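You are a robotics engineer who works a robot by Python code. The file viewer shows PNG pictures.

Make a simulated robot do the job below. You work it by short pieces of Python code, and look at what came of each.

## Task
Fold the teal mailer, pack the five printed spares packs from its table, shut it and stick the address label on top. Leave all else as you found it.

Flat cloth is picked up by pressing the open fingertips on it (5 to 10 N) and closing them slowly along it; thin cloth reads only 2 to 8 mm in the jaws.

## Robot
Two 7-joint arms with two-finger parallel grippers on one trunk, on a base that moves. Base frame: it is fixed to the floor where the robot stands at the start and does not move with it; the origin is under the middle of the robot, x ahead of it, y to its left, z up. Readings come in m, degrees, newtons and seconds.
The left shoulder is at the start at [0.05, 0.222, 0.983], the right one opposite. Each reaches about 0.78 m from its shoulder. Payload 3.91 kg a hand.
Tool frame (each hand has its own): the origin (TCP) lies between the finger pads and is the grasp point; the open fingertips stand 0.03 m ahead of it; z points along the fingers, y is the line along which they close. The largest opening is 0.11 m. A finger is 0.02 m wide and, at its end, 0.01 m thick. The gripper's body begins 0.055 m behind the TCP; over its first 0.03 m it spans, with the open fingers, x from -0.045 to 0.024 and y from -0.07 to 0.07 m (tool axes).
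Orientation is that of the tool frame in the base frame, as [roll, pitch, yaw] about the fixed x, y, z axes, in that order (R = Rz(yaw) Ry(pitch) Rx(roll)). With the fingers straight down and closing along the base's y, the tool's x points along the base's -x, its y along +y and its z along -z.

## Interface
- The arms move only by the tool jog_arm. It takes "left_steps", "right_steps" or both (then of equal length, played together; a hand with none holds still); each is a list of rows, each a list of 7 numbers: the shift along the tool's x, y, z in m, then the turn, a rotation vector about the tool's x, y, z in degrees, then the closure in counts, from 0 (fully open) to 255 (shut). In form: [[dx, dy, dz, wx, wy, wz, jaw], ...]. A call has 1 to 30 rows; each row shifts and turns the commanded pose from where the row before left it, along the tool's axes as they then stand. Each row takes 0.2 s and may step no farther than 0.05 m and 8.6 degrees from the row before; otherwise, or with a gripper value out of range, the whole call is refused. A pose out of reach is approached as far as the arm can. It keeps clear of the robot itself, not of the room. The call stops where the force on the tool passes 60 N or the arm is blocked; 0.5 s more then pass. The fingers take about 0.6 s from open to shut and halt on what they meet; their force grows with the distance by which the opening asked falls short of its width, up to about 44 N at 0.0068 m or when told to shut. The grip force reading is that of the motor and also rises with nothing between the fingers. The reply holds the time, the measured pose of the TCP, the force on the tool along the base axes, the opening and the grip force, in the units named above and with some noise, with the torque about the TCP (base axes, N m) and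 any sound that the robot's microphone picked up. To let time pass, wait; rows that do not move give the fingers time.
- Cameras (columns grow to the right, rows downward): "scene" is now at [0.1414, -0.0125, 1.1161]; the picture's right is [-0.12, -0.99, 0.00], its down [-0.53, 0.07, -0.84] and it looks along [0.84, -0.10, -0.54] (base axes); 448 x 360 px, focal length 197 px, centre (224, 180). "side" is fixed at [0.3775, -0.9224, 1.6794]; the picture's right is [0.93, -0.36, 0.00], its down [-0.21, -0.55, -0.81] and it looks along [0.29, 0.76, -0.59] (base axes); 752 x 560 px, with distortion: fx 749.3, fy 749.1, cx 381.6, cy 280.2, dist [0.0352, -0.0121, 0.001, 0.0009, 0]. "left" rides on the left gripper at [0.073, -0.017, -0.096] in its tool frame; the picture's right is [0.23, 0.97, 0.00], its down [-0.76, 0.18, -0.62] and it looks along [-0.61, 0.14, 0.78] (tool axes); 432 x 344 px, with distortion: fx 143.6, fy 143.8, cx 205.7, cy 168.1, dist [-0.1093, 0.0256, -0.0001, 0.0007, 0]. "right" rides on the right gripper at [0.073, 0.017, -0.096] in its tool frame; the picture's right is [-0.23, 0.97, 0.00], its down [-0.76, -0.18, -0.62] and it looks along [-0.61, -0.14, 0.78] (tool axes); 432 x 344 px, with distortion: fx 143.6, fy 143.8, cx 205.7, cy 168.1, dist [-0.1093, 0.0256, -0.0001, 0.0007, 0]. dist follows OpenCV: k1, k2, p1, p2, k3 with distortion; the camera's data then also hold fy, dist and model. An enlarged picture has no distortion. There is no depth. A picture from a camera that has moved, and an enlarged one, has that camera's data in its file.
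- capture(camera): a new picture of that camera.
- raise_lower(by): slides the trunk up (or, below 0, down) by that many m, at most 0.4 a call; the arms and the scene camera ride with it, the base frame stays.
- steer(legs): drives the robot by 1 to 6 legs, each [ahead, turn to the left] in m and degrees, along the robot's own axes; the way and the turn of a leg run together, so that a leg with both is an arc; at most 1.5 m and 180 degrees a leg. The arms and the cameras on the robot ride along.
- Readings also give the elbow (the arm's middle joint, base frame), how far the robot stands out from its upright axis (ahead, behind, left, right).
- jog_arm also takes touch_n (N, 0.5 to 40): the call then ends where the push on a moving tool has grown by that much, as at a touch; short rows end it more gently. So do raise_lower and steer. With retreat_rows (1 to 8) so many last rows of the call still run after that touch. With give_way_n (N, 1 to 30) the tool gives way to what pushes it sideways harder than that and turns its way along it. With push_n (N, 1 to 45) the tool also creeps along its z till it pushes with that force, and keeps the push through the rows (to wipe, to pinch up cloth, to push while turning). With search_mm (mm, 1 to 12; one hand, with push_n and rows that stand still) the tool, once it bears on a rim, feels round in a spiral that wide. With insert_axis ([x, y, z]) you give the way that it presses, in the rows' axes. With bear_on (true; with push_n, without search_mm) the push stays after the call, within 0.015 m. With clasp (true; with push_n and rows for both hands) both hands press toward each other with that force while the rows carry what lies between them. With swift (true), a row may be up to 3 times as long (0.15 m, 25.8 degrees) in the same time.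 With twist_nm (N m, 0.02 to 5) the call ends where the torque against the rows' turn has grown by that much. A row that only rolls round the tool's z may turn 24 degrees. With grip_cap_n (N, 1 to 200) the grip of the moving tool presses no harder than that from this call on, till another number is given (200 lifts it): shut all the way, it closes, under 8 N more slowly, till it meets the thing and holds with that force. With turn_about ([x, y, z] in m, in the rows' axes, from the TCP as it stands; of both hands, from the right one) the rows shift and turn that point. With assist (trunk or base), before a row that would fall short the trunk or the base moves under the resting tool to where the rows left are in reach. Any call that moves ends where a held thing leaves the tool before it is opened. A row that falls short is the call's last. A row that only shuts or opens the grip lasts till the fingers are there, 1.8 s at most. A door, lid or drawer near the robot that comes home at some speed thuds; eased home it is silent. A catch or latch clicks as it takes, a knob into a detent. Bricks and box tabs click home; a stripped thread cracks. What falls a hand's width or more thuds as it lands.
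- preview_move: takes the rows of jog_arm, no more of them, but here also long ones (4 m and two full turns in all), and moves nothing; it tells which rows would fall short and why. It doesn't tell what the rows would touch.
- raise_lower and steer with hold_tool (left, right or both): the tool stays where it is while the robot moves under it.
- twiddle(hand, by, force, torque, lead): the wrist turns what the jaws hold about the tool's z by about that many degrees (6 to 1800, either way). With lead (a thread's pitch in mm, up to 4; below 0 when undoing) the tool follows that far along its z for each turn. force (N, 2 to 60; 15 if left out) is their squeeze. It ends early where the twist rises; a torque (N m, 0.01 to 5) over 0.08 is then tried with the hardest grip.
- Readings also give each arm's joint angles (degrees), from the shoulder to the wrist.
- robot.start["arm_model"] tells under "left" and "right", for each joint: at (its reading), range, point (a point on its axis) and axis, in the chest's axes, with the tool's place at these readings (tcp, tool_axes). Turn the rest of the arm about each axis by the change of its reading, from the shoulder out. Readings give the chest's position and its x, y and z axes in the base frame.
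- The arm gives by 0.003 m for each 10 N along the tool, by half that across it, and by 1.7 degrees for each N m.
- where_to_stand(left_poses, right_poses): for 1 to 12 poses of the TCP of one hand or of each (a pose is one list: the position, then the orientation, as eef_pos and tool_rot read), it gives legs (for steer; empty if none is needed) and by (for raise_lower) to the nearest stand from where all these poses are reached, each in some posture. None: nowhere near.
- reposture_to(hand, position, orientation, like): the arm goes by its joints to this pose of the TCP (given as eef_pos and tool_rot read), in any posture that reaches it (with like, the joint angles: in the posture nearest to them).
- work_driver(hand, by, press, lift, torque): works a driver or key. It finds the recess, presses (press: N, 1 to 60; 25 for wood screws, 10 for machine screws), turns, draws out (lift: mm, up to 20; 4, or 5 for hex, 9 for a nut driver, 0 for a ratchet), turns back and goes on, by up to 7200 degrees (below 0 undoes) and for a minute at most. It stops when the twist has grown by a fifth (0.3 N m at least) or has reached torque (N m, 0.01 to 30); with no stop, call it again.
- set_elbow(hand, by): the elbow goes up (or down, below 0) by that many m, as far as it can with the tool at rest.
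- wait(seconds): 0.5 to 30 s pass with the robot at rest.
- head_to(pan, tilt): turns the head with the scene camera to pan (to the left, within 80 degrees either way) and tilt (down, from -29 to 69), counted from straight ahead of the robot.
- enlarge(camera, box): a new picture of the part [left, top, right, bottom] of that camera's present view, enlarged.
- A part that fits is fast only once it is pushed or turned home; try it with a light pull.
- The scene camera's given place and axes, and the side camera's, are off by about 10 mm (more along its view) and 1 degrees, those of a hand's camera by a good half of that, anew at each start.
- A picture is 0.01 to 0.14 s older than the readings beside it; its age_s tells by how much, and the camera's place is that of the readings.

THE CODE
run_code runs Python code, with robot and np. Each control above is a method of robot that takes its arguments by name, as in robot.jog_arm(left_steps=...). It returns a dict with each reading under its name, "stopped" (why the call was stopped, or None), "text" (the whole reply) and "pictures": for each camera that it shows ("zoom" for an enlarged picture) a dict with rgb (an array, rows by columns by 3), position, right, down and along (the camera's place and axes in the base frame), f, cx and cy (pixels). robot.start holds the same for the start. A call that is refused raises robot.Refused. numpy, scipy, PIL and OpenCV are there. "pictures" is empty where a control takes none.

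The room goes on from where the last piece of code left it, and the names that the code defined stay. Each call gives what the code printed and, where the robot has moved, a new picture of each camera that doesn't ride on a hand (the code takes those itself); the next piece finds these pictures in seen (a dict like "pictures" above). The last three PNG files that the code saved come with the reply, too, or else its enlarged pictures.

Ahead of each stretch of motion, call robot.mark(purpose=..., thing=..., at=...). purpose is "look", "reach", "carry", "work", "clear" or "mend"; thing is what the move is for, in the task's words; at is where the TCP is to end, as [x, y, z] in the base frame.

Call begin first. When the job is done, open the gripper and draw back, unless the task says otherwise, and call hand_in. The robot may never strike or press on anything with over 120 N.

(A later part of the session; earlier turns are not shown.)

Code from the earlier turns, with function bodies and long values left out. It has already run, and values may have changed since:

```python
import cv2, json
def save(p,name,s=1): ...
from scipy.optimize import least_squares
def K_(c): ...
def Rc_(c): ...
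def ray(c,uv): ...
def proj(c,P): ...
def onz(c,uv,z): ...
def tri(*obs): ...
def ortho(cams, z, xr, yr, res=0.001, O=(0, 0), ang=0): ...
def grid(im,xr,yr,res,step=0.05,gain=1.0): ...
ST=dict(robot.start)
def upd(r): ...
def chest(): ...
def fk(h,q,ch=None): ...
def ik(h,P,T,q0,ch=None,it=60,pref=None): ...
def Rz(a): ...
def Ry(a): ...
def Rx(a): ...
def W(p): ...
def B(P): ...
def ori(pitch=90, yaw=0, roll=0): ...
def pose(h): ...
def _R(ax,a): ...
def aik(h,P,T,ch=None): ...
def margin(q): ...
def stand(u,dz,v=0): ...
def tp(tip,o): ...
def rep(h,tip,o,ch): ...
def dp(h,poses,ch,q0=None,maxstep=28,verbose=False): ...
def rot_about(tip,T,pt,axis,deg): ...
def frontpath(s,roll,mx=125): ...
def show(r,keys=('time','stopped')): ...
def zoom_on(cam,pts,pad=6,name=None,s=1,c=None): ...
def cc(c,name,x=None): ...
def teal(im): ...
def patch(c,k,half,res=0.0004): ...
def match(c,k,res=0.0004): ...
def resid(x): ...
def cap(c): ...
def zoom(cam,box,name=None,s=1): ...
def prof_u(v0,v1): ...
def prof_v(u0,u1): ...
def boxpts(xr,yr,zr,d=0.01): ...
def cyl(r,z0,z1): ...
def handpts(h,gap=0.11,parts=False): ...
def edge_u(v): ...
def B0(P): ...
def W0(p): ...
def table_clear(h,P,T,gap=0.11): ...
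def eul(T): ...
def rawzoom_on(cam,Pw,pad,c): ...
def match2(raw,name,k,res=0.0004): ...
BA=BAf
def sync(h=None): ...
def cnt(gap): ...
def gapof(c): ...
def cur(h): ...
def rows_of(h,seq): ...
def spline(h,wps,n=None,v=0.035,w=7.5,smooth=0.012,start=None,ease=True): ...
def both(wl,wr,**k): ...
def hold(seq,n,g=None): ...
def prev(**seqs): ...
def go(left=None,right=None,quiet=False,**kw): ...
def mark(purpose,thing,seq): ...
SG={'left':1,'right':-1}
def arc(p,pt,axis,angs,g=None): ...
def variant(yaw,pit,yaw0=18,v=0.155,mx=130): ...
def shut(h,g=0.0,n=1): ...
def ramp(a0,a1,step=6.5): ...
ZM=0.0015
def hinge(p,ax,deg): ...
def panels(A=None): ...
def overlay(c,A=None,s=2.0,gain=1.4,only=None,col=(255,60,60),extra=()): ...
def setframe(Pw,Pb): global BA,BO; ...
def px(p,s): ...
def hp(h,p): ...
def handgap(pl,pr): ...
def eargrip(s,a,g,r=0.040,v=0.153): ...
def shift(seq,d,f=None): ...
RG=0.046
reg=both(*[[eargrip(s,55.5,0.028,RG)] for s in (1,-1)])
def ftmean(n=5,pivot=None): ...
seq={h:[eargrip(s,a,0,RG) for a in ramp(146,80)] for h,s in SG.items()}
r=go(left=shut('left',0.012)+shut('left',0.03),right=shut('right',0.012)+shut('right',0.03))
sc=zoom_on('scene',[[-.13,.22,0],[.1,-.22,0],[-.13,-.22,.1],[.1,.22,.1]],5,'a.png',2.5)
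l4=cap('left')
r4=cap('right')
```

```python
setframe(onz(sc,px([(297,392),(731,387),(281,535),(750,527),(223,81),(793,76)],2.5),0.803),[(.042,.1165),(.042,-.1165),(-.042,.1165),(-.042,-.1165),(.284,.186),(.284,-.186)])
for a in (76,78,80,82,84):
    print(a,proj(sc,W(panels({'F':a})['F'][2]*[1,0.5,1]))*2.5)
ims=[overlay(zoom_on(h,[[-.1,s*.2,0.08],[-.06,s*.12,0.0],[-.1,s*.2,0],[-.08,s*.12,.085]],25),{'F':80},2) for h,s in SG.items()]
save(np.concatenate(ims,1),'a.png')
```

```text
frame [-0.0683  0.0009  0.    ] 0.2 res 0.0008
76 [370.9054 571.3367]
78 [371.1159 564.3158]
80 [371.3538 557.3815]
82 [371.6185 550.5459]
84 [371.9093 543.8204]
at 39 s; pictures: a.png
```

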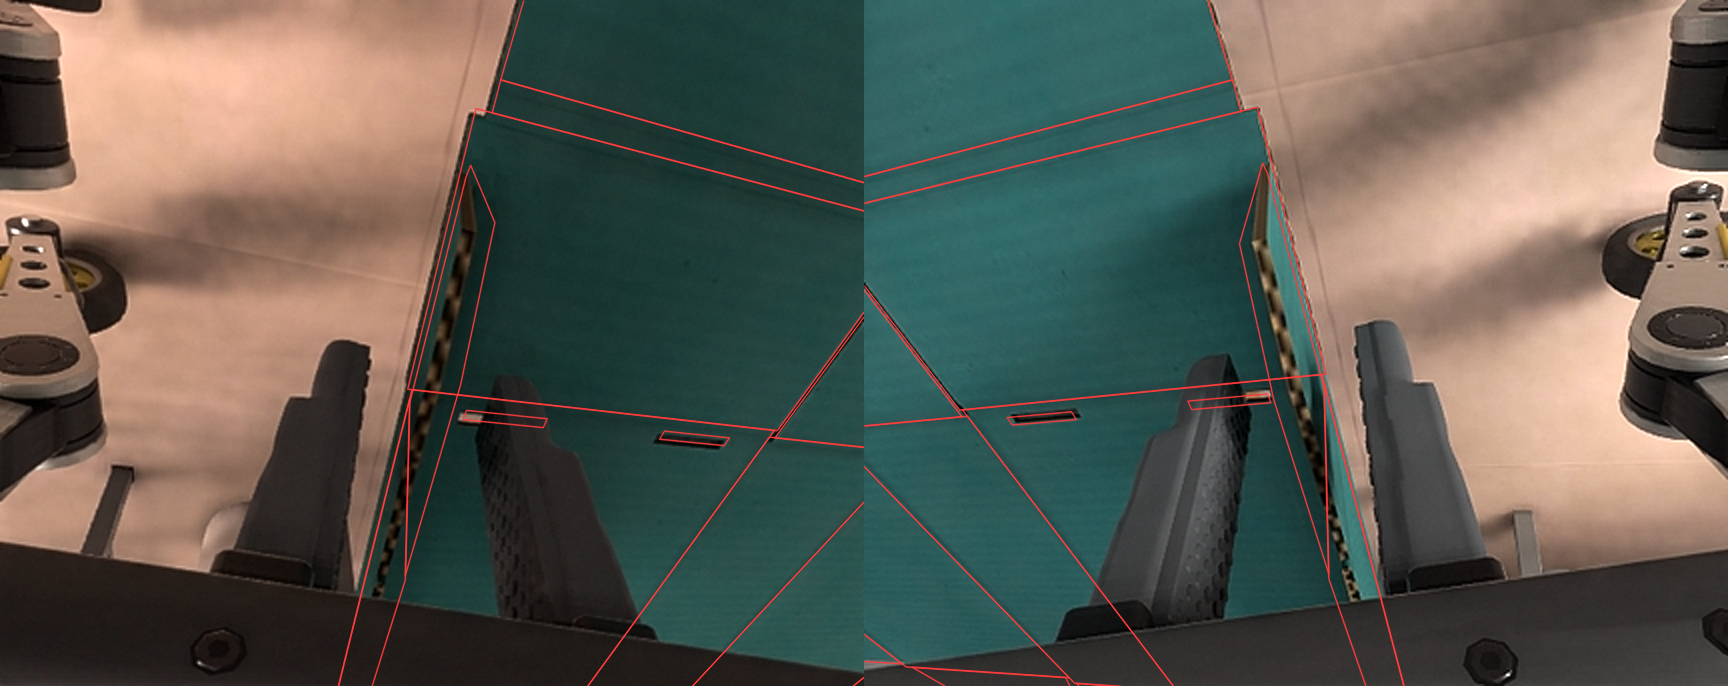

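```python
sync()
ge={h:[eargrip(s,78.5,0.012,RG),eargrip(s,78.5,0.0,RG),eargrip(s,78.5,0.0,RG)] for h,s in SG.items()}
wd=np.array([-np.cos(np.radians(78.5)),0,np.sin(np.radians(78.5))])
def earswing(s,angs,g=0.0): return arc(eargrip(s,78.5,g,RG),[-0.079,s*0.12,ZM],-s*wd,angs)
A=list(ramp(0,112,7.5)[:-1])+[113,118,122,126,129,131]
sw={h:earswing(s,A) for h,s in SG.items()}
print([round(handgap(a,b),3) for a,b in zip(sw['left'][-4:],sw['right'][-4:])]); prev(**sw)
mark('work','teal mailer: front ears',sw['right'])
r=go(**ge,quiet=True); print(r['left_finger_gap'],r['right_finger_gap'])
r=go(**sw,twist_nm=0.45)
```

```text
[np.float64(0.061), np.float64(0.059), np.float64(0.048), np.float64(0.04)]
preview: every row is in reach
  ! left off by [-0.0013 -0.0007 -0.0015] 0.5 deg
  ! right off by [-0.0012  0.0019  0.001 ] 0.3 deg
0.0019 0.0018
t 45.7 stopped None
 l tip [-0.0643  0.099   0.0504] z [ 0.2   0.   -0.98] F [-0.2  1.3 -0.2] M [ 0.28 -0.04  0.05] gap 0.0019 gf 43.4 q [  84   31 -115  122   57  -71 -120]
 r tip [-0.0642 -0.0987  0.053 ] z [ 0.2  -0.   -0.98] F [-0.1 -0.2  0. ] M [-0.23  0.01 -0.06] gap 0.0018 gf 44.0 q [  84   33 -116  123   57  -71 -123]
  * left joints allow a turn about the tool's z of: [70.0, -360.0]
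  * right joints allow a turn about the tool's z of: [360.0, -70.0]
  ! right off by [-0.0006 -0.0003  0.0014] 0.4 deg
at 46 s; pictures: scene, side
```

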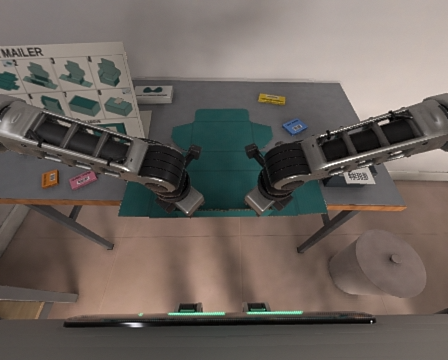

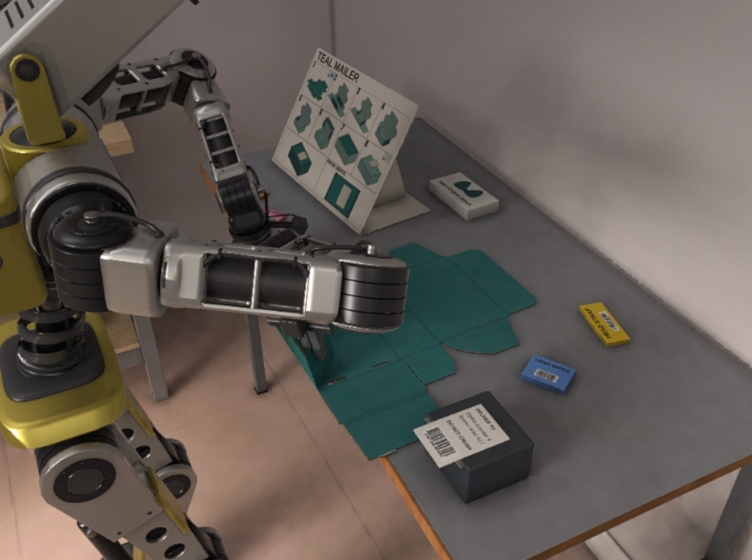

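```python
def polydist(pts,poly):
    n=np.cross(poly[1]-poly[0],poly[2]-poly[1]); n/=np.linalg.norm(n); d=(pts-poly[0])@n
    inside=np.ones(len(pts),bool); de=np.full(len(pts),9.)
    for a,b in zip(poly,np.roll(poly,-1,0)):
        e=b-a; inside&=(np.cross(e,pts-a)@n)>=0
        t=np.clip((pts-a)@e/(e@e),0,1); de=np.minimum(de,np.linalg.norm(pts-a-t[:,None]*e,axis=1))
    return np.where(inside,abs(d),de)-0.0015
def boxclear(h,p,A,skip=()):
    P=p[0]-0.03*p[1][:,2]; best=(9,'','')
    pn=panels(A)
    for part,pts in handpts(h,p[2],True).items():
        q=P+pts@p[1].T
        for n,poly in pn.items():
            if n[0]=='_' or n in skip or (part,n) in skip: continue
            d=polydist(q,poly).min()
            if d<best[0]: best=(round(float(d),4),part,n)
    return best
def check(h,seq,A,skip=(),every=1):
    print(h,[(i,)+b for i,p in enumerate(seq) if i%every==0 for b in [boxclear(h,p,A(i) if callable(A) else A,skip)] if b[0]<0.008],'table',round(min(table_clear(h,*tp(p[0],p[1]),p[2]) for p in seq),4))
STATE={'F':77,'FL':75,'FR':75}
back={h:earswing(s,ramp(131,80,8)) for h,s in SG.items()}
for h in SG: back[h]=back[h]+[back[h][-1][:2]+(0.028,)]
YG=14
def sidewps(s,p):
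    return [(p[0]+0.048*wd,None,None),([-0.088,s*0.175,0.105],ori(66,-s*8,s*90)@Rz(s*-0)@Rz(0),0.03),([-0.104,s*0.195,0.04],(22,-s*20,s*90),0.04),([-0.099,s*0.193,0.004],(0,-s*20,s*90),0.04),([-0.055,s*0.18,0.001],(0,-s*YG,s*90),0.026)]
n=max(len(spline(h,sidewps(s,back[h][-1]),start=back[h][-1],v=0.03,w=8,smooth=0.012)) for h,s in SG.items())
tr={h:spline(h,sidewps(s,back[h][-1]),start=back[h][-1],v=0.03,w=8,smooth=0.012,n=n) for h,s in SG.items()}
print(n)
for h in SG: check(h,tr[h],STATE)
def tipbase(p,angs,slide,mx):
    out=[]
    for a in angs:
        t,T=rot_about(p[0],p[1],[0.079,0,0.002],[0,1,0],a); out.append((t+[-slide*(1-np.cos(np.pi*min(a/mx,1)*0.75))/(1-np.cos(np.pi*0.75)),0,0],T,0.0))
    return out
for mx,sl in ((133,0.15),(133,0.18)):
    test={h:back[h][3::3]+tr[h][1::2]+[tr[h][-1]]+tipbase(tr[h][-1],np.linspace(0,mx,13)[1:],sl,mx) for h in SG}
    print(len(test['left'])); prev(**test)
```

```text
22
left [] table 0.0237
right [] table 0.011
26
preview: left hand would fall short: row 8, 9, 10, 11 (row 8: joint 4 at its end (1 is at the shoulder); short by 0.011 m and 9.0 degrees; another posture of the arm reaches the last pose; with assist the robot looks for a place from which the rows are in reach)
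right hand would fall short: row 8, 9, 10, 11 (row 8: joint 4 at its end (1 is at the shoulder); short by 0.012 m and 9.0 degrees; another posture of the arm reaches the last pose; with assist the robot looks for a place from which the rows are in reach)
26
preview: left hand would fall short: row 8, 9, 10, 11 (row 8: joint 4 at its end (1 is at the shoulder); short by 0.011 m and 9.0 degrees; another posture of the arm reaches the last pose; with assist the robot looks for a place from which the rows are in reach)
right hand would fall short: row 8, 9, 10, 11 (row 8: joint 4 at its end (1 is at the shoulder); short by 0.012 m and 9.0 degrees; another posture of the arm reaches the last pose; with assist the robot looks for a place from which the rows are in reach)
at 46 s; pictures: scene, side
```

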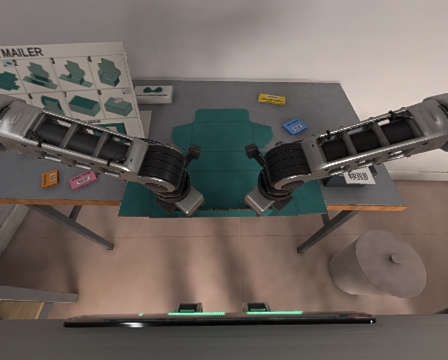

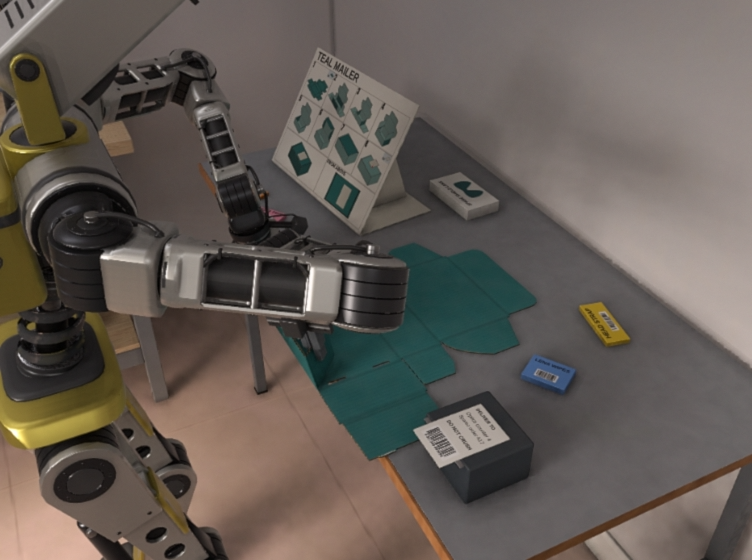

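```python
def sidewps(s,p):
    return [(p[0]+0.047*wd,None,None),([-0.052,s*0.19,0.088],ori(80,-s*15,s*90)@Rz(-s*0),0.03),([-0.085,s*0.205,0.04],(55,-s*22,s*90),0.034),([-0.104,s*0.2,0.012],(18,-s*22,s*90),0.04),([-0.099,s*0.193,0.003],(0,-s*20,s*90),0.04),([-0.055,s*0.18,0.001],(0,-s*YG,s*90),0.026)]
n=max(len(spline(h,sidewps(s,back[h][-1]),start=back[h][-1],v=0.03,w=8,smooth=0.012)) for h,s in SG.items())
tr={h:spline(h,sidewps(s,back[h][-1]),start=back[h][-1],v=0.03,w=8,smooth=0.012,n=n) for h,s in SG.items()}
print(n)
for h in SG: check(h,tr[h],STATE)
def slidef(a,mx): t=np.clip((a-25)/(mx-25),0,1); return t*t*(3-2*t)*0.6+0.4*t
def tipbase(p,angs,slide,mx):
    out=[]
    for a in angs:
        t,T=rot_about(p[0],p[1],[0.079,0,0.002],[0,1,0],a); out.append((t+[-slide*slidef(a,mx),0,0],T,0.0))
    return out
for mx,sl in ((133,0.13),(133,0.16)):
    test={h:back[h][3::3]+tr[h][1::2]+[tr[h][-1]]+tipbase(tr[h][-1],np.linspace(0,mx,13)[1:],sl,mx) for h in SG}
    print(len(test['left'])); prev(**test)
    print(dp('right',[tp(*p[:2]) for p in test['right'][-13:]],chest())[1].round(0)[::2])
```

```text
23
left [(4, 0.0073, 'fing', 'FL'), (5, 0.0064, 'fing', 'FL')] table 0.0237
right [(4, 0.0073, 'fing', 'FR'), (5, 0.0064, 'fing', 'FR')] table 0.011
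26
preview: every row is in reach
[[ -34.    9.   -5.   96.  -10.   30.  -77.]
 [ -37.   24.  -10.  125.   -6.  -17.  -64.]
 [ -16.   43.  -16.  139.   16.  -60.  -52.]
 [  20.   53.  -31.  133.   49.  -83.  -41.]
 [  53.   53.  -57.  113.   79.  -88.  -38.]
 [  75.   43.  -83.   84.  104.  -92.  -48.]
 [  79.   18. -107.   36.  126. -107.  -69.]]
26
preview: every row is in reach
[[ -34.    9.   -5.   96.  -10.   30.  -77.]
 [ -37.   24.  -10.  125.   -6.  -17.  -64.]
 [ -17.   43.  -16.  139.   15.  -59.  -52.]
 [  17.   53.  -30.  135.   49.  -83.  -40.]
 [  51.   55.  -55.  117.   78.  -88.  -36.]
 [  71.   46.  -79.   92.  101.  -92.  -44.]
 [  77.   28.  -98.   54.  120. -104.  -59.]]
at 46 s; pictures: scene, side
```

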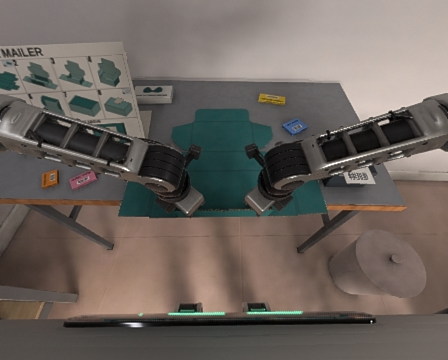

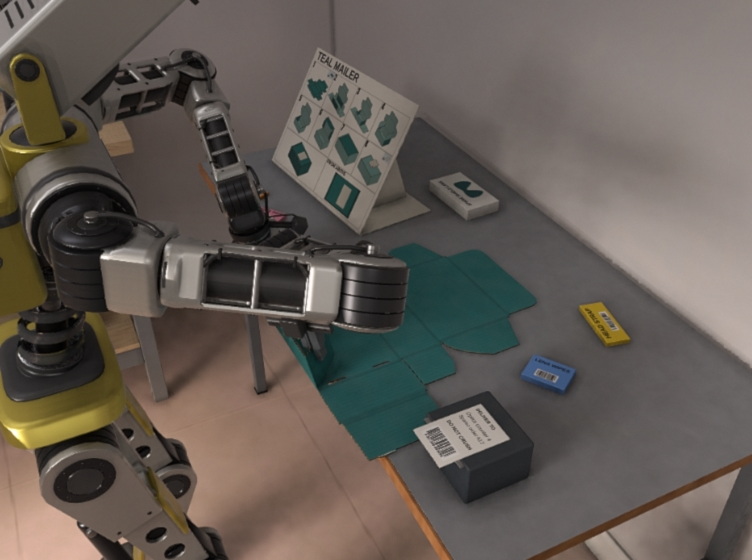

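```python
mark('clear','teal mailer: front ears',back['right'])
r=go(**back,quiet=True)
mark('reach','teal mailer: side walls',tr['right'])
r=go(**tr)
sc=zoom_on('scene',[[-.13,.3,0],[.3,-.3,0],[-.13,-.3,.1],[.3,.3,.1]],5)
save(overlay(sc,STATE,2.6),'a.png')
save(np.concatenate([overlay(cap(h),STATE,2) for h in SG],1),'b.png')
```

```text
! left off by [ 0.0003 -0.001  -0.0019] 0.2 deg
  ! right off by [-0.0022  0.0016  0.0016] 0.3 deg
t 53.2 stopped None
 l tip [-0.0554  0.1791 -0.002 ] z [ 0.97 -0.24 -0.  ] F [-0.5  0.3  0. ] M [0.   0.   0.01] gap 0.0264 gf 0.0 q [  20   47 -101   96  -85  -77   44]
 r tip [-0.0575 -0.1797  0.0011] z [0.97 0.24 0.  ] F [ 0.5  0.4 -0.7] M [-0.   -0.02 -0.04] gap 0.0263 gf 0.0 q [  20   49 -100   96  -87  -76   46]
  * left joints allow a turn about the tool's z of: [210.0, -120.0]
  * right joints allow a turn about the tool's z of: [120.0, -220.0]
  ! left off by [-0.0004 -0.0009 -0.0029] 0.3 deg
  ! right off by [-0.0025  0.0003 -0.    ] 0.2 deg
at 53 s; pictures: scene, side, a.png, b.png
```

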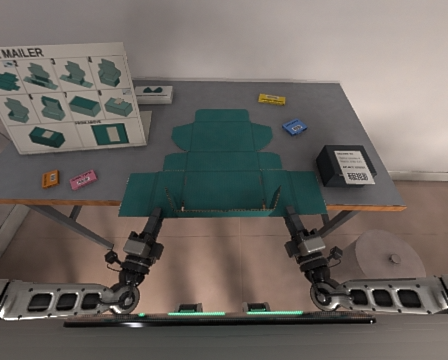

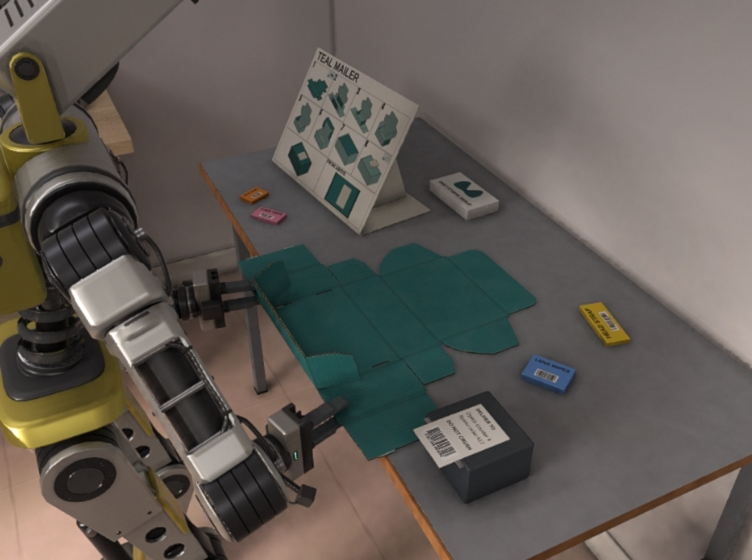

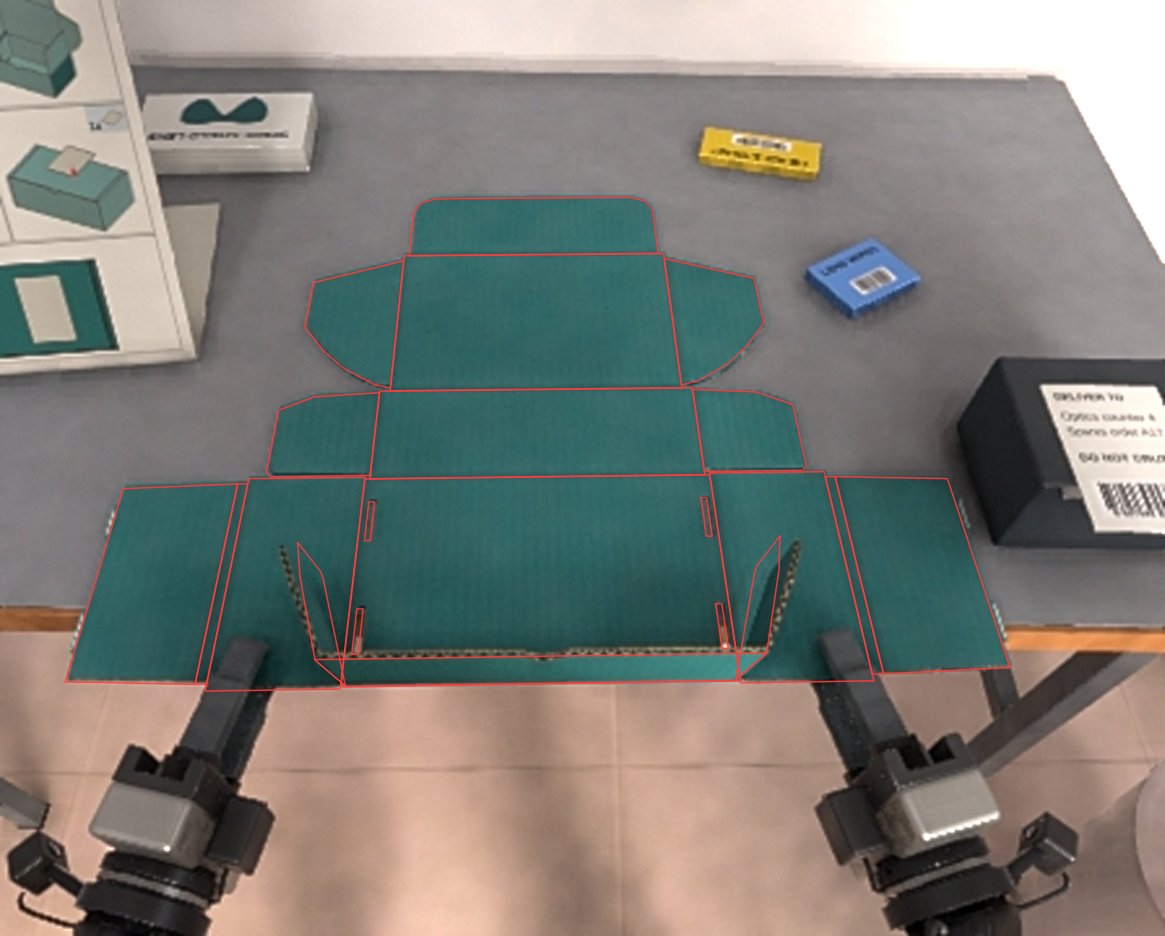

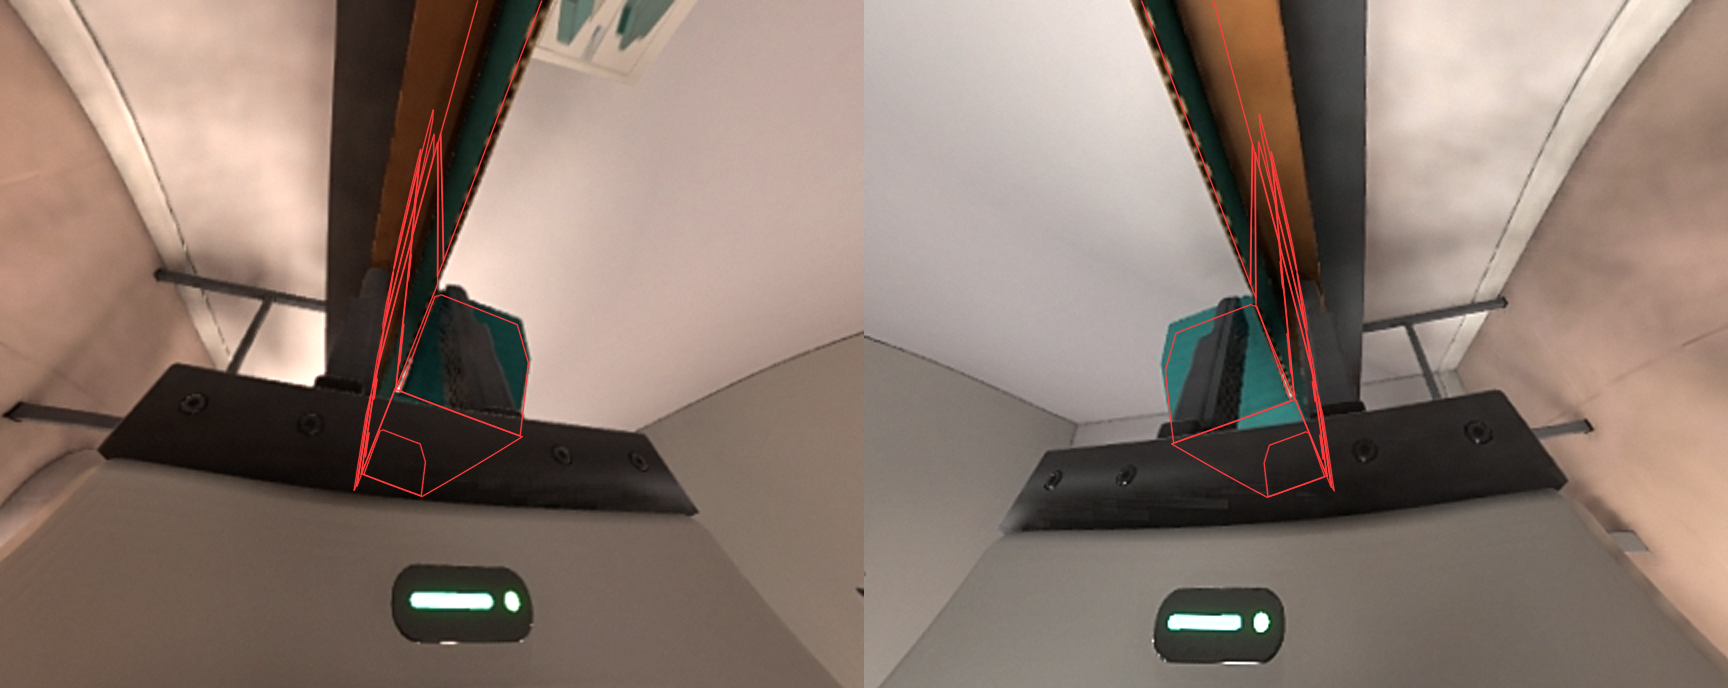

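```python
STATE={'F':78,'FL':68,'FR':68}
sync()
g2={h:(np.array([-0.055,s*0.18,0.0012]),ori(0,-s*YG,s*90),0.0) for h,s in SG.items()}
r=go(**{h:[g2[h][:2]+(0.012,),g2[h],g2[h]] for h in SG})
A=list(ramp(0,116,6)[:-1])+[117,121,125,128,131,133]
seq={h:tipbase(g2[h],A,0.145,133) for h in SG}
t=prev(**seq)
if 'every row' in t and 0.001<min(r['left_finger_gap'],r['right_finger_gap']):
    mark('work','teal mailer: back wall crease',seq['right'])
    r=go(**seq,twist_nm=0.6)
    save(np.concatenate([cap(h)['rgb'] for h in SG],1),'b.png',1.6)
```

```text
t 54.3 stopped None
 l tip [-0.0553  0.181   0.0004] z [ 0.97 -0.24  0.01] F [ 0.6 -0.3  0.5] M [0.03 0.05 0.  ] gap 0.0021 gf 44.2 q [  20   47 -101   96  -85  -78   43]
 r tip [-0.0543 -0.1789  0.0014] z [0.97 0.24 0.  ] F [ 0.4 -0.1  0.1] M [-0.03 -0.11 -0.01] gap 0.0024 gf 43.8 q [  20   49 -100   96  -87  -75   46]
  * left_mean force: [-0.01, -0.17, 0.47]
  * right_mean force: [0.01, 0.29, 0.85]
  * left joints allow a turn about the tool's z of: [210.0, -130.0]
  * right joints allow a turn about the tool's z of: [120.0, -220.0]
preview: every row is in reach
t 61.2 stopped None
 l tip [0.0238 0.1801 0.1031] z [-0.66 -0.25 -0.71] F [ 0.8 -2.1  2.1] M [-0.26 -0.04  0.25] gap 0.0019 gf 43.5 q [  72   25  -86   49  112 -108  -57]
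 r tip [ 0.0242 -0.1775  0.1006] z [-0.66  0.25 -0.71] F [-0.3  2.4 -0.1] M [ 0.07 -0.06  0.02] gap 0.0019 gf 44.6 q [  74   24  -89   45  113 -109  -61]
  * left joints allow a turn about the tool's z of: [110.0, -240.0]
  * right joints allow a turn about the tool's z of: [240.0, -110.0]
  ! left off by [-0.0011  0.0003  0.0025] 0.3 deg
  ! right off by [-0.0007  0.0023  0.    ] 0.2 deg
at 61 s; pictures: scene, side, b.png
```

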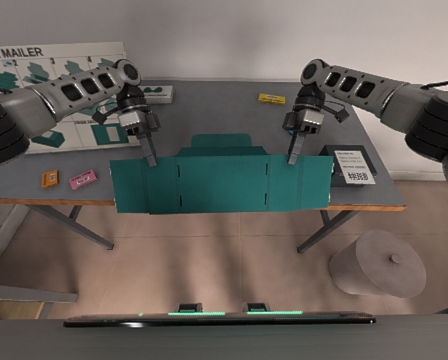

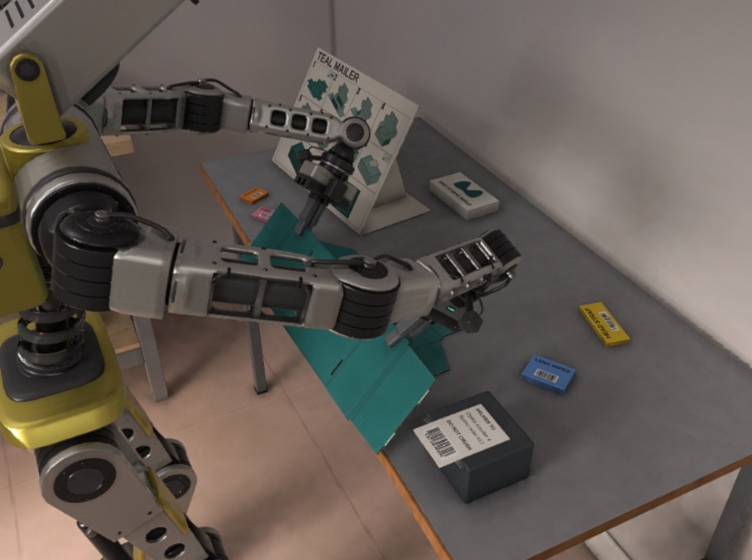

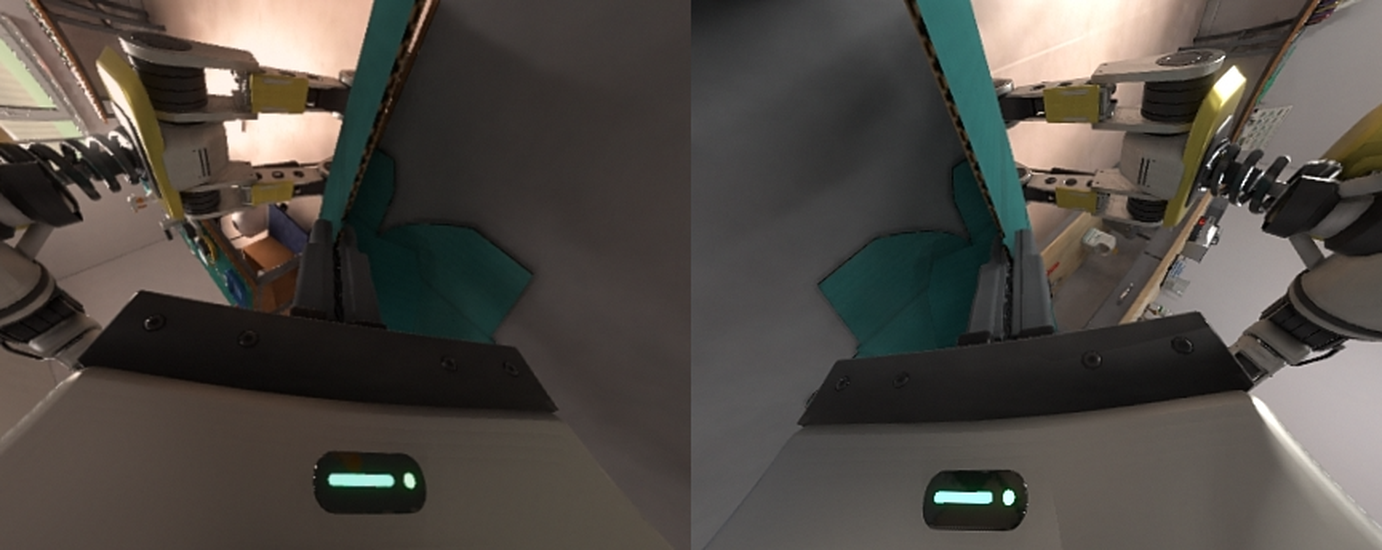

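```python
A=ramp(133,0,6)
seq={}
for h in SG:
    s0=tipbase(g2[h],A,0.145,133)
    f=np.clip((133-A)/100,0,1); f=f*f*(3-2*f)
    seq[h]=[(p[0]+[0,0.04*t,0.002*np.sin(np.pi*a/133)],p[1],0.0) for p,t,a in zip(s0,f,A)]
t=prev(**seq)
if 'every row' in t:
    mark('work','teal mailer: base down, back wall up',seq['right'])
    r=go(**seq)
    BO=W([0,0.04,0])
    sc=zoom_on('scene',[[-.13,.3,0],[.3,-.3,0],[-.13,-.3,.1],[.3,.3,.25]],5)
    STATE.update(Bk=50,lid=-8)
    save(overlay(sc,STATE,2.6),'a.png')
    sd_=zoom_on('side',[[-.1,.3,0],[.3,-.3,0],[-.1,-.3,.0],[.3,.2,.25]],5)
    save(overlay(sd_,STATE,1.5),'b.png')
```

```text
preview: every row is in reach
t 66.4 stopped None
 l tip [-0.0561  0.2183  0.002 ] z [ 0.97 -0.25  0.  ] F [-0.1 -4.2  2.6] M [ 0.02  0.09 -0.22] gap 0.0016 gf 44.1 q [  19   52 -100   96  -88  -76   49]
 r tip [-0.0551 -0.1381  0.002 ] z [ 0.97  0.25 -0.  ] F [ 1.1  5.1 -0.4] M [-0.01 -0.06  0.  ] gap 0.0019 gf 44.1 q [  24   43 -106   96  -82  -79   40]
  * left joints allow a turn about the tool's z of: [220.0, -120.0]
  * right joints allow a turn about the tool's z of: [130.0, -210.0]
  ! left off by [-0.0011 -0.0015  0.0008] 0.4 deg
  ! right off by [-0.0001  0.0017  0.0009] 0.4 deg
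at 66 s; pictures: scene, side, a.png, b.png
```

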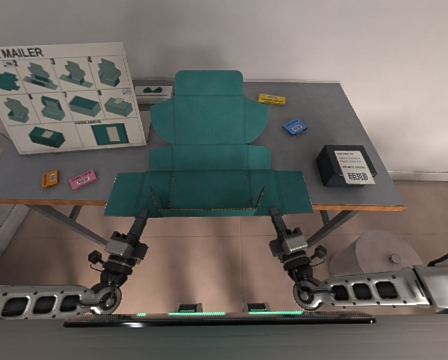

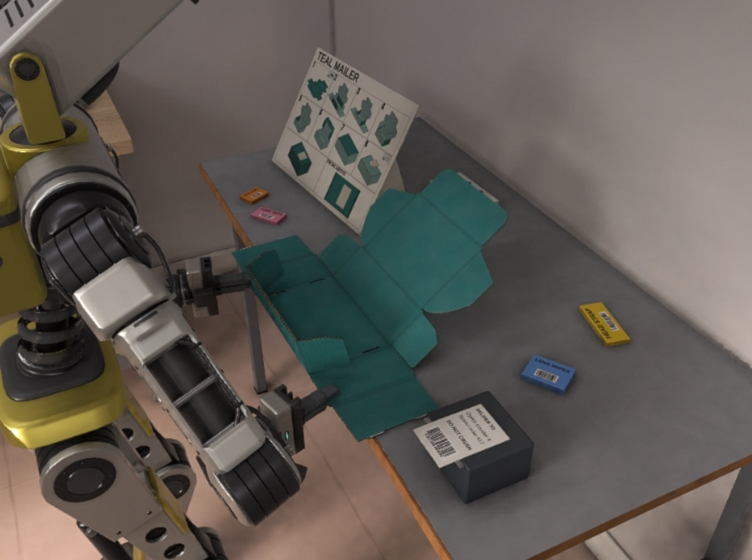

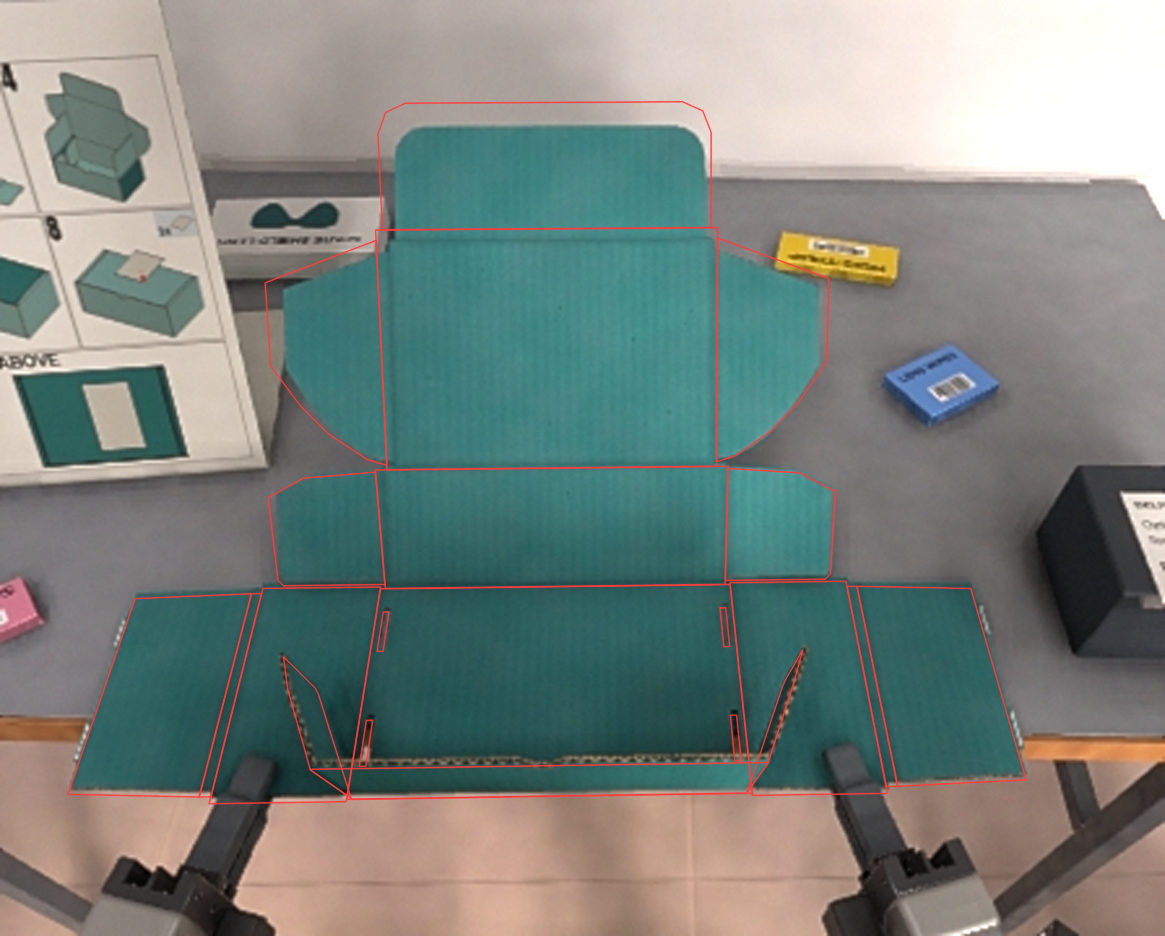

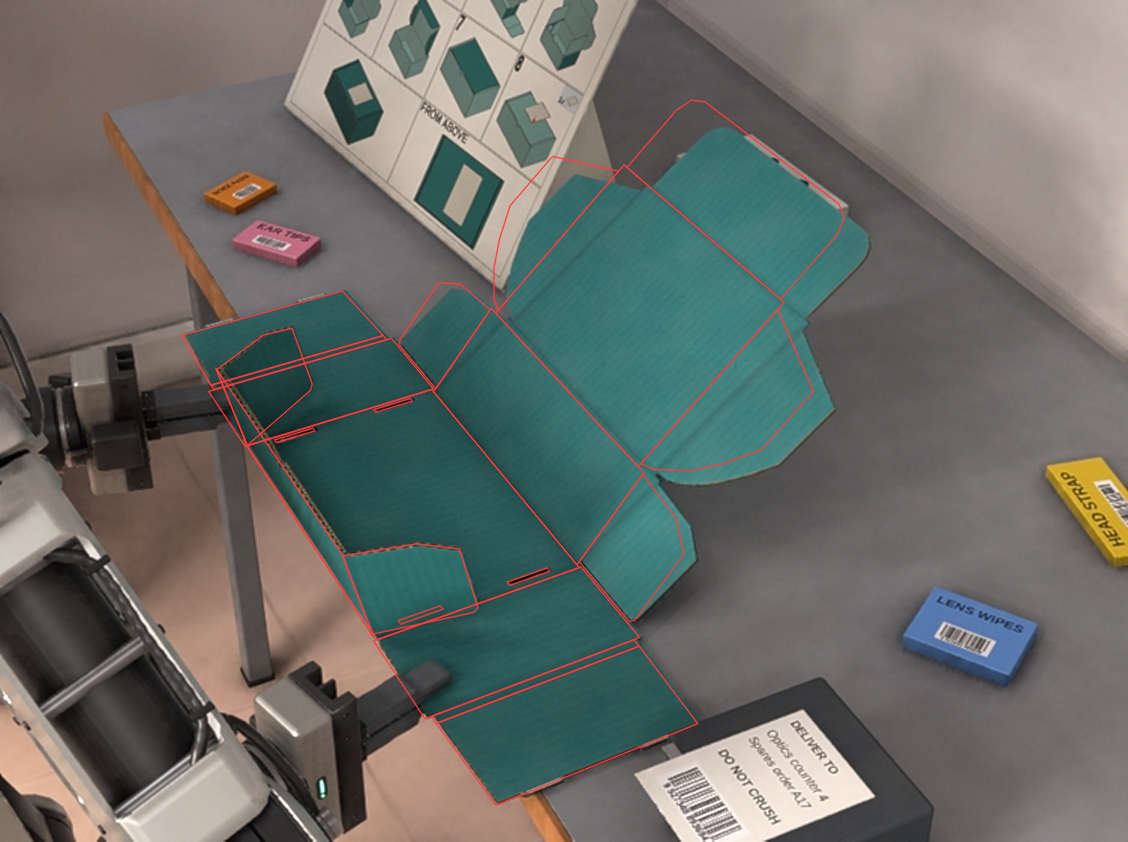

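```python
def ppt(A,name,uv): M=panels(A)['_'+name]; return M[:3,:3]@np.r_[uv,ZM]+M[:3,3]
def fitang(obs,free,A0):
    def f(x):
        A=dict(A0);A.update(zip(free,x)); return np.concatenate([proj(c,W(ppt(A,n,uv)))-px(p,s) for c,s,n,uv,p in obs])
    so=least_squares(f,[A0.get(k,0.)+0.01 for k in free]); A=dict(A0);A.update(zip(free,so.x.round(1).tolist())); print({k:A[k] for k in free},np.abs(so.fun).max().round(1)); return A
STATE=fitang([(sd_,1.5,'BR',(.144,-.1945),(697,558)),(sd_,1.5,'WR',(.284,-.186),(835,409)),(sd_,1.5,'lid',(.3165,-.112),(810,322)),(sd_,1.5,'WL',(.284,.186),(573,175))],['Bk','lid'],STATE)
STATE['F']=79
D1=zoom('scene',[300,130,390,200],'a.png',2.2)
D2=zoom('side',[400,380,545,510],'b.png',1.4)
```

```text
{'Bk': 37.8, 'lid': -1.7} 1.8
at 66 s; pictures: a.png, b.png
```

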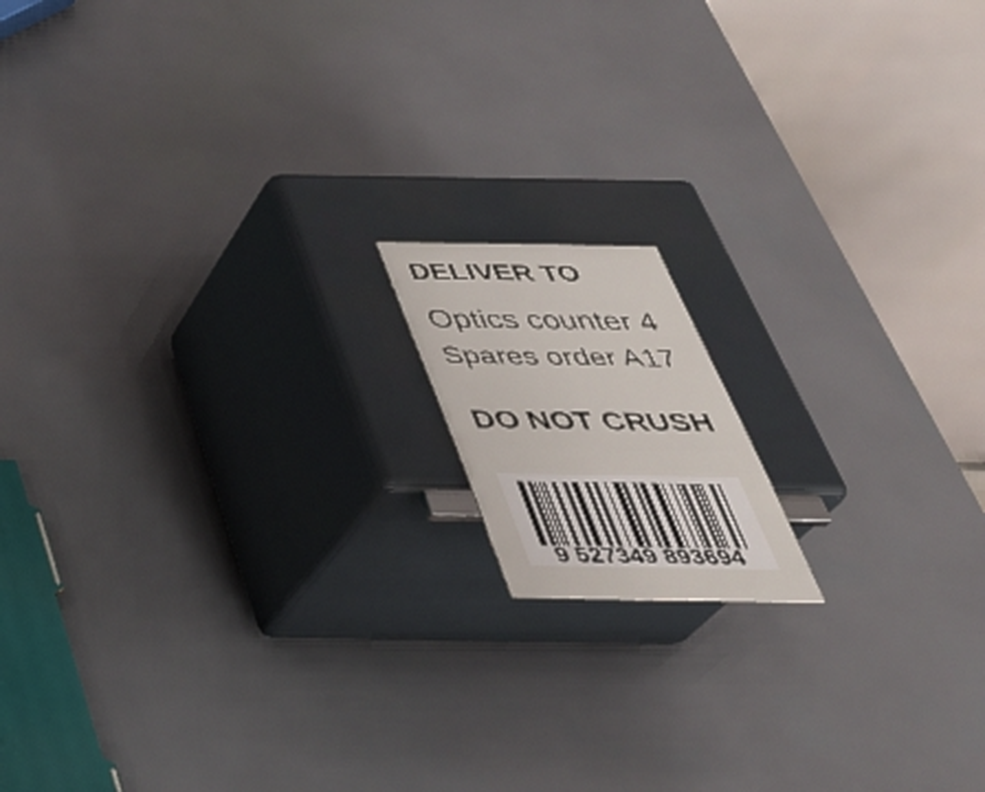

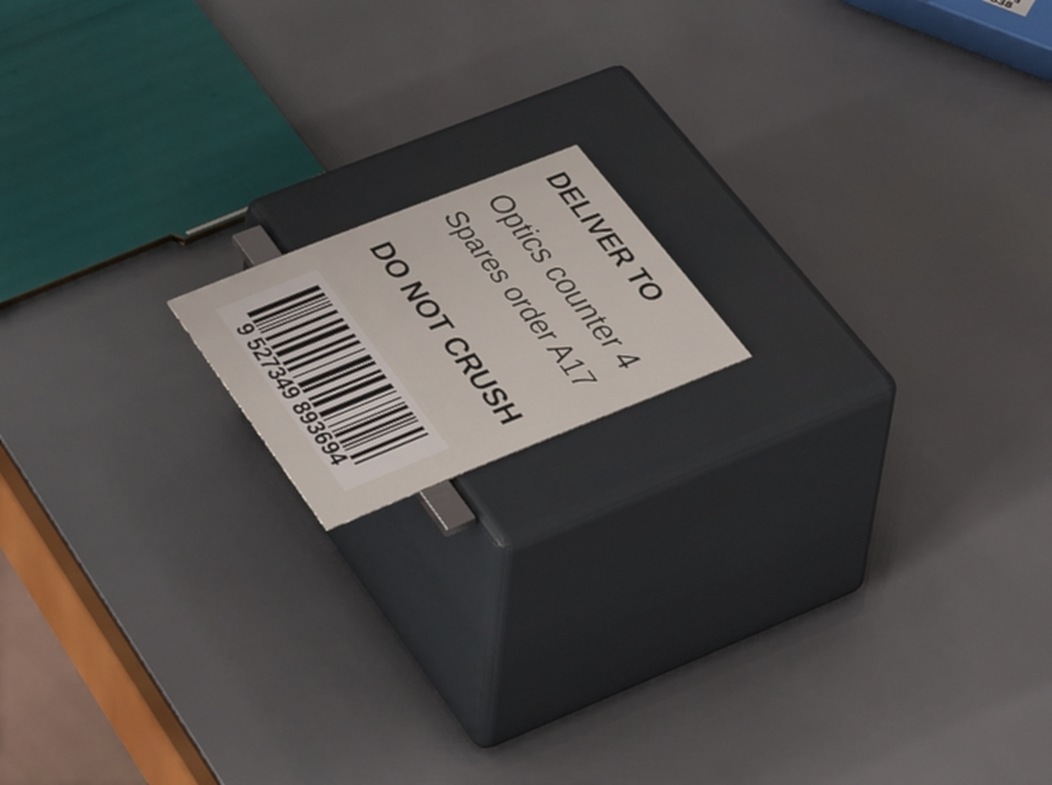

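```python
LAB={}
for k,a,b in (('backL',(376,241),(577,145)),('backR',(657,246),(752,355)),('frontR',(825,602),(328,531)),('frontL',(511,598),(166,301)),('barL',(430,517),(232,235)),('barR',(831,519),(447,531)),('dBL',(274,177),(622,66)),('dBR',(692,183),(895,383)),('dFRbot',(686,641),(485,745))):
    P,e=tri((D1,px(a,2.2)),(D2,px(b,1.4))); LAB[k]=P; print(k,B0(P),B(P),e)
```

```text
backL [ 0.027  -0.332   0.0754] [ 0.0941 -0.3732  0.0754] [0.0005, 0.0005]
backR [ 0.0244 -0.4076  0.0757] [ 0.0913 -0.4488  0.0757] [0.0003, 0.0003]
frontR [-0.0889 -0.4044  0.0742] [-0.022  -0.4452  0.0742] [0.0003, 0.0003]
frontL [-0.0869 -0.3282  0.0745] [-0.0198 -0.369   0.0745] [0.0002, 0.0002]
barL [-0.0623 -0.317   0.0739] [ 0.0049 -0.3579  0.0739] [0.0, 0.0]
barR [-0.0649 -0.4166  0.074 ] [ 0.0019 -0.4575  0.074 ] [0.0007, 0.0007]
dBL [ 0.0534 -0.3129  0.0732] [ 0.1206 -0.3542  0.0732] [0.0001, 0.0001]
dBR [ 0.0497 -0.4287  0.0735] [ 0.1165 -0.47    0.0735] [0.0001, 0.0001]
dFRbot [-0.0561 -0.426   0.0029] [ 0.0107 -0.4669  0.0029] [0.0002, 0.0002]
at 66 s; pictures: none, as the robot has not moved
```

```python
def drawhand(im,c,h,s):
    P,T=pose(h)
    for part,pts in handpts(h,ST[h+'_finger_gap'],True).items():
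        col={'fing':(255,255,0),'body':(255,0,0),'wrist':(0,200,255),'cam':(255,0,255)}[part]
        hull=cv2.convexHull(((proj(c,P+pts@T.T)+.5)*s-.5).astype(np.int32)); cv2.polylines(im,[hull],True,col,1)
    return im
ims=[]
for cam,s in (('scene',1.9),('side',1.2)):
    P,T=pose('right'); z=zoom_on(cam,B(P+handpts('right')@T.T),4)
    im=np.clip(cv2.resize(z['rgb'],None,fx=s,fy=s,interpolation=cv2.INTER_CUBIC)*1.5,0,255).astype(np.uint8); ims.append(drawhand(im,z,'right',s)[:670])
save(np.concatenate(ims,1),'a.png')
C1=zoom('scene',[0,30,160,165],'b.png',2)
C2=zoom('side',[265,40,435,240],'c.png',1.2)
```

```text
at 66 s; pictures: a.png, b.png, c.png
```

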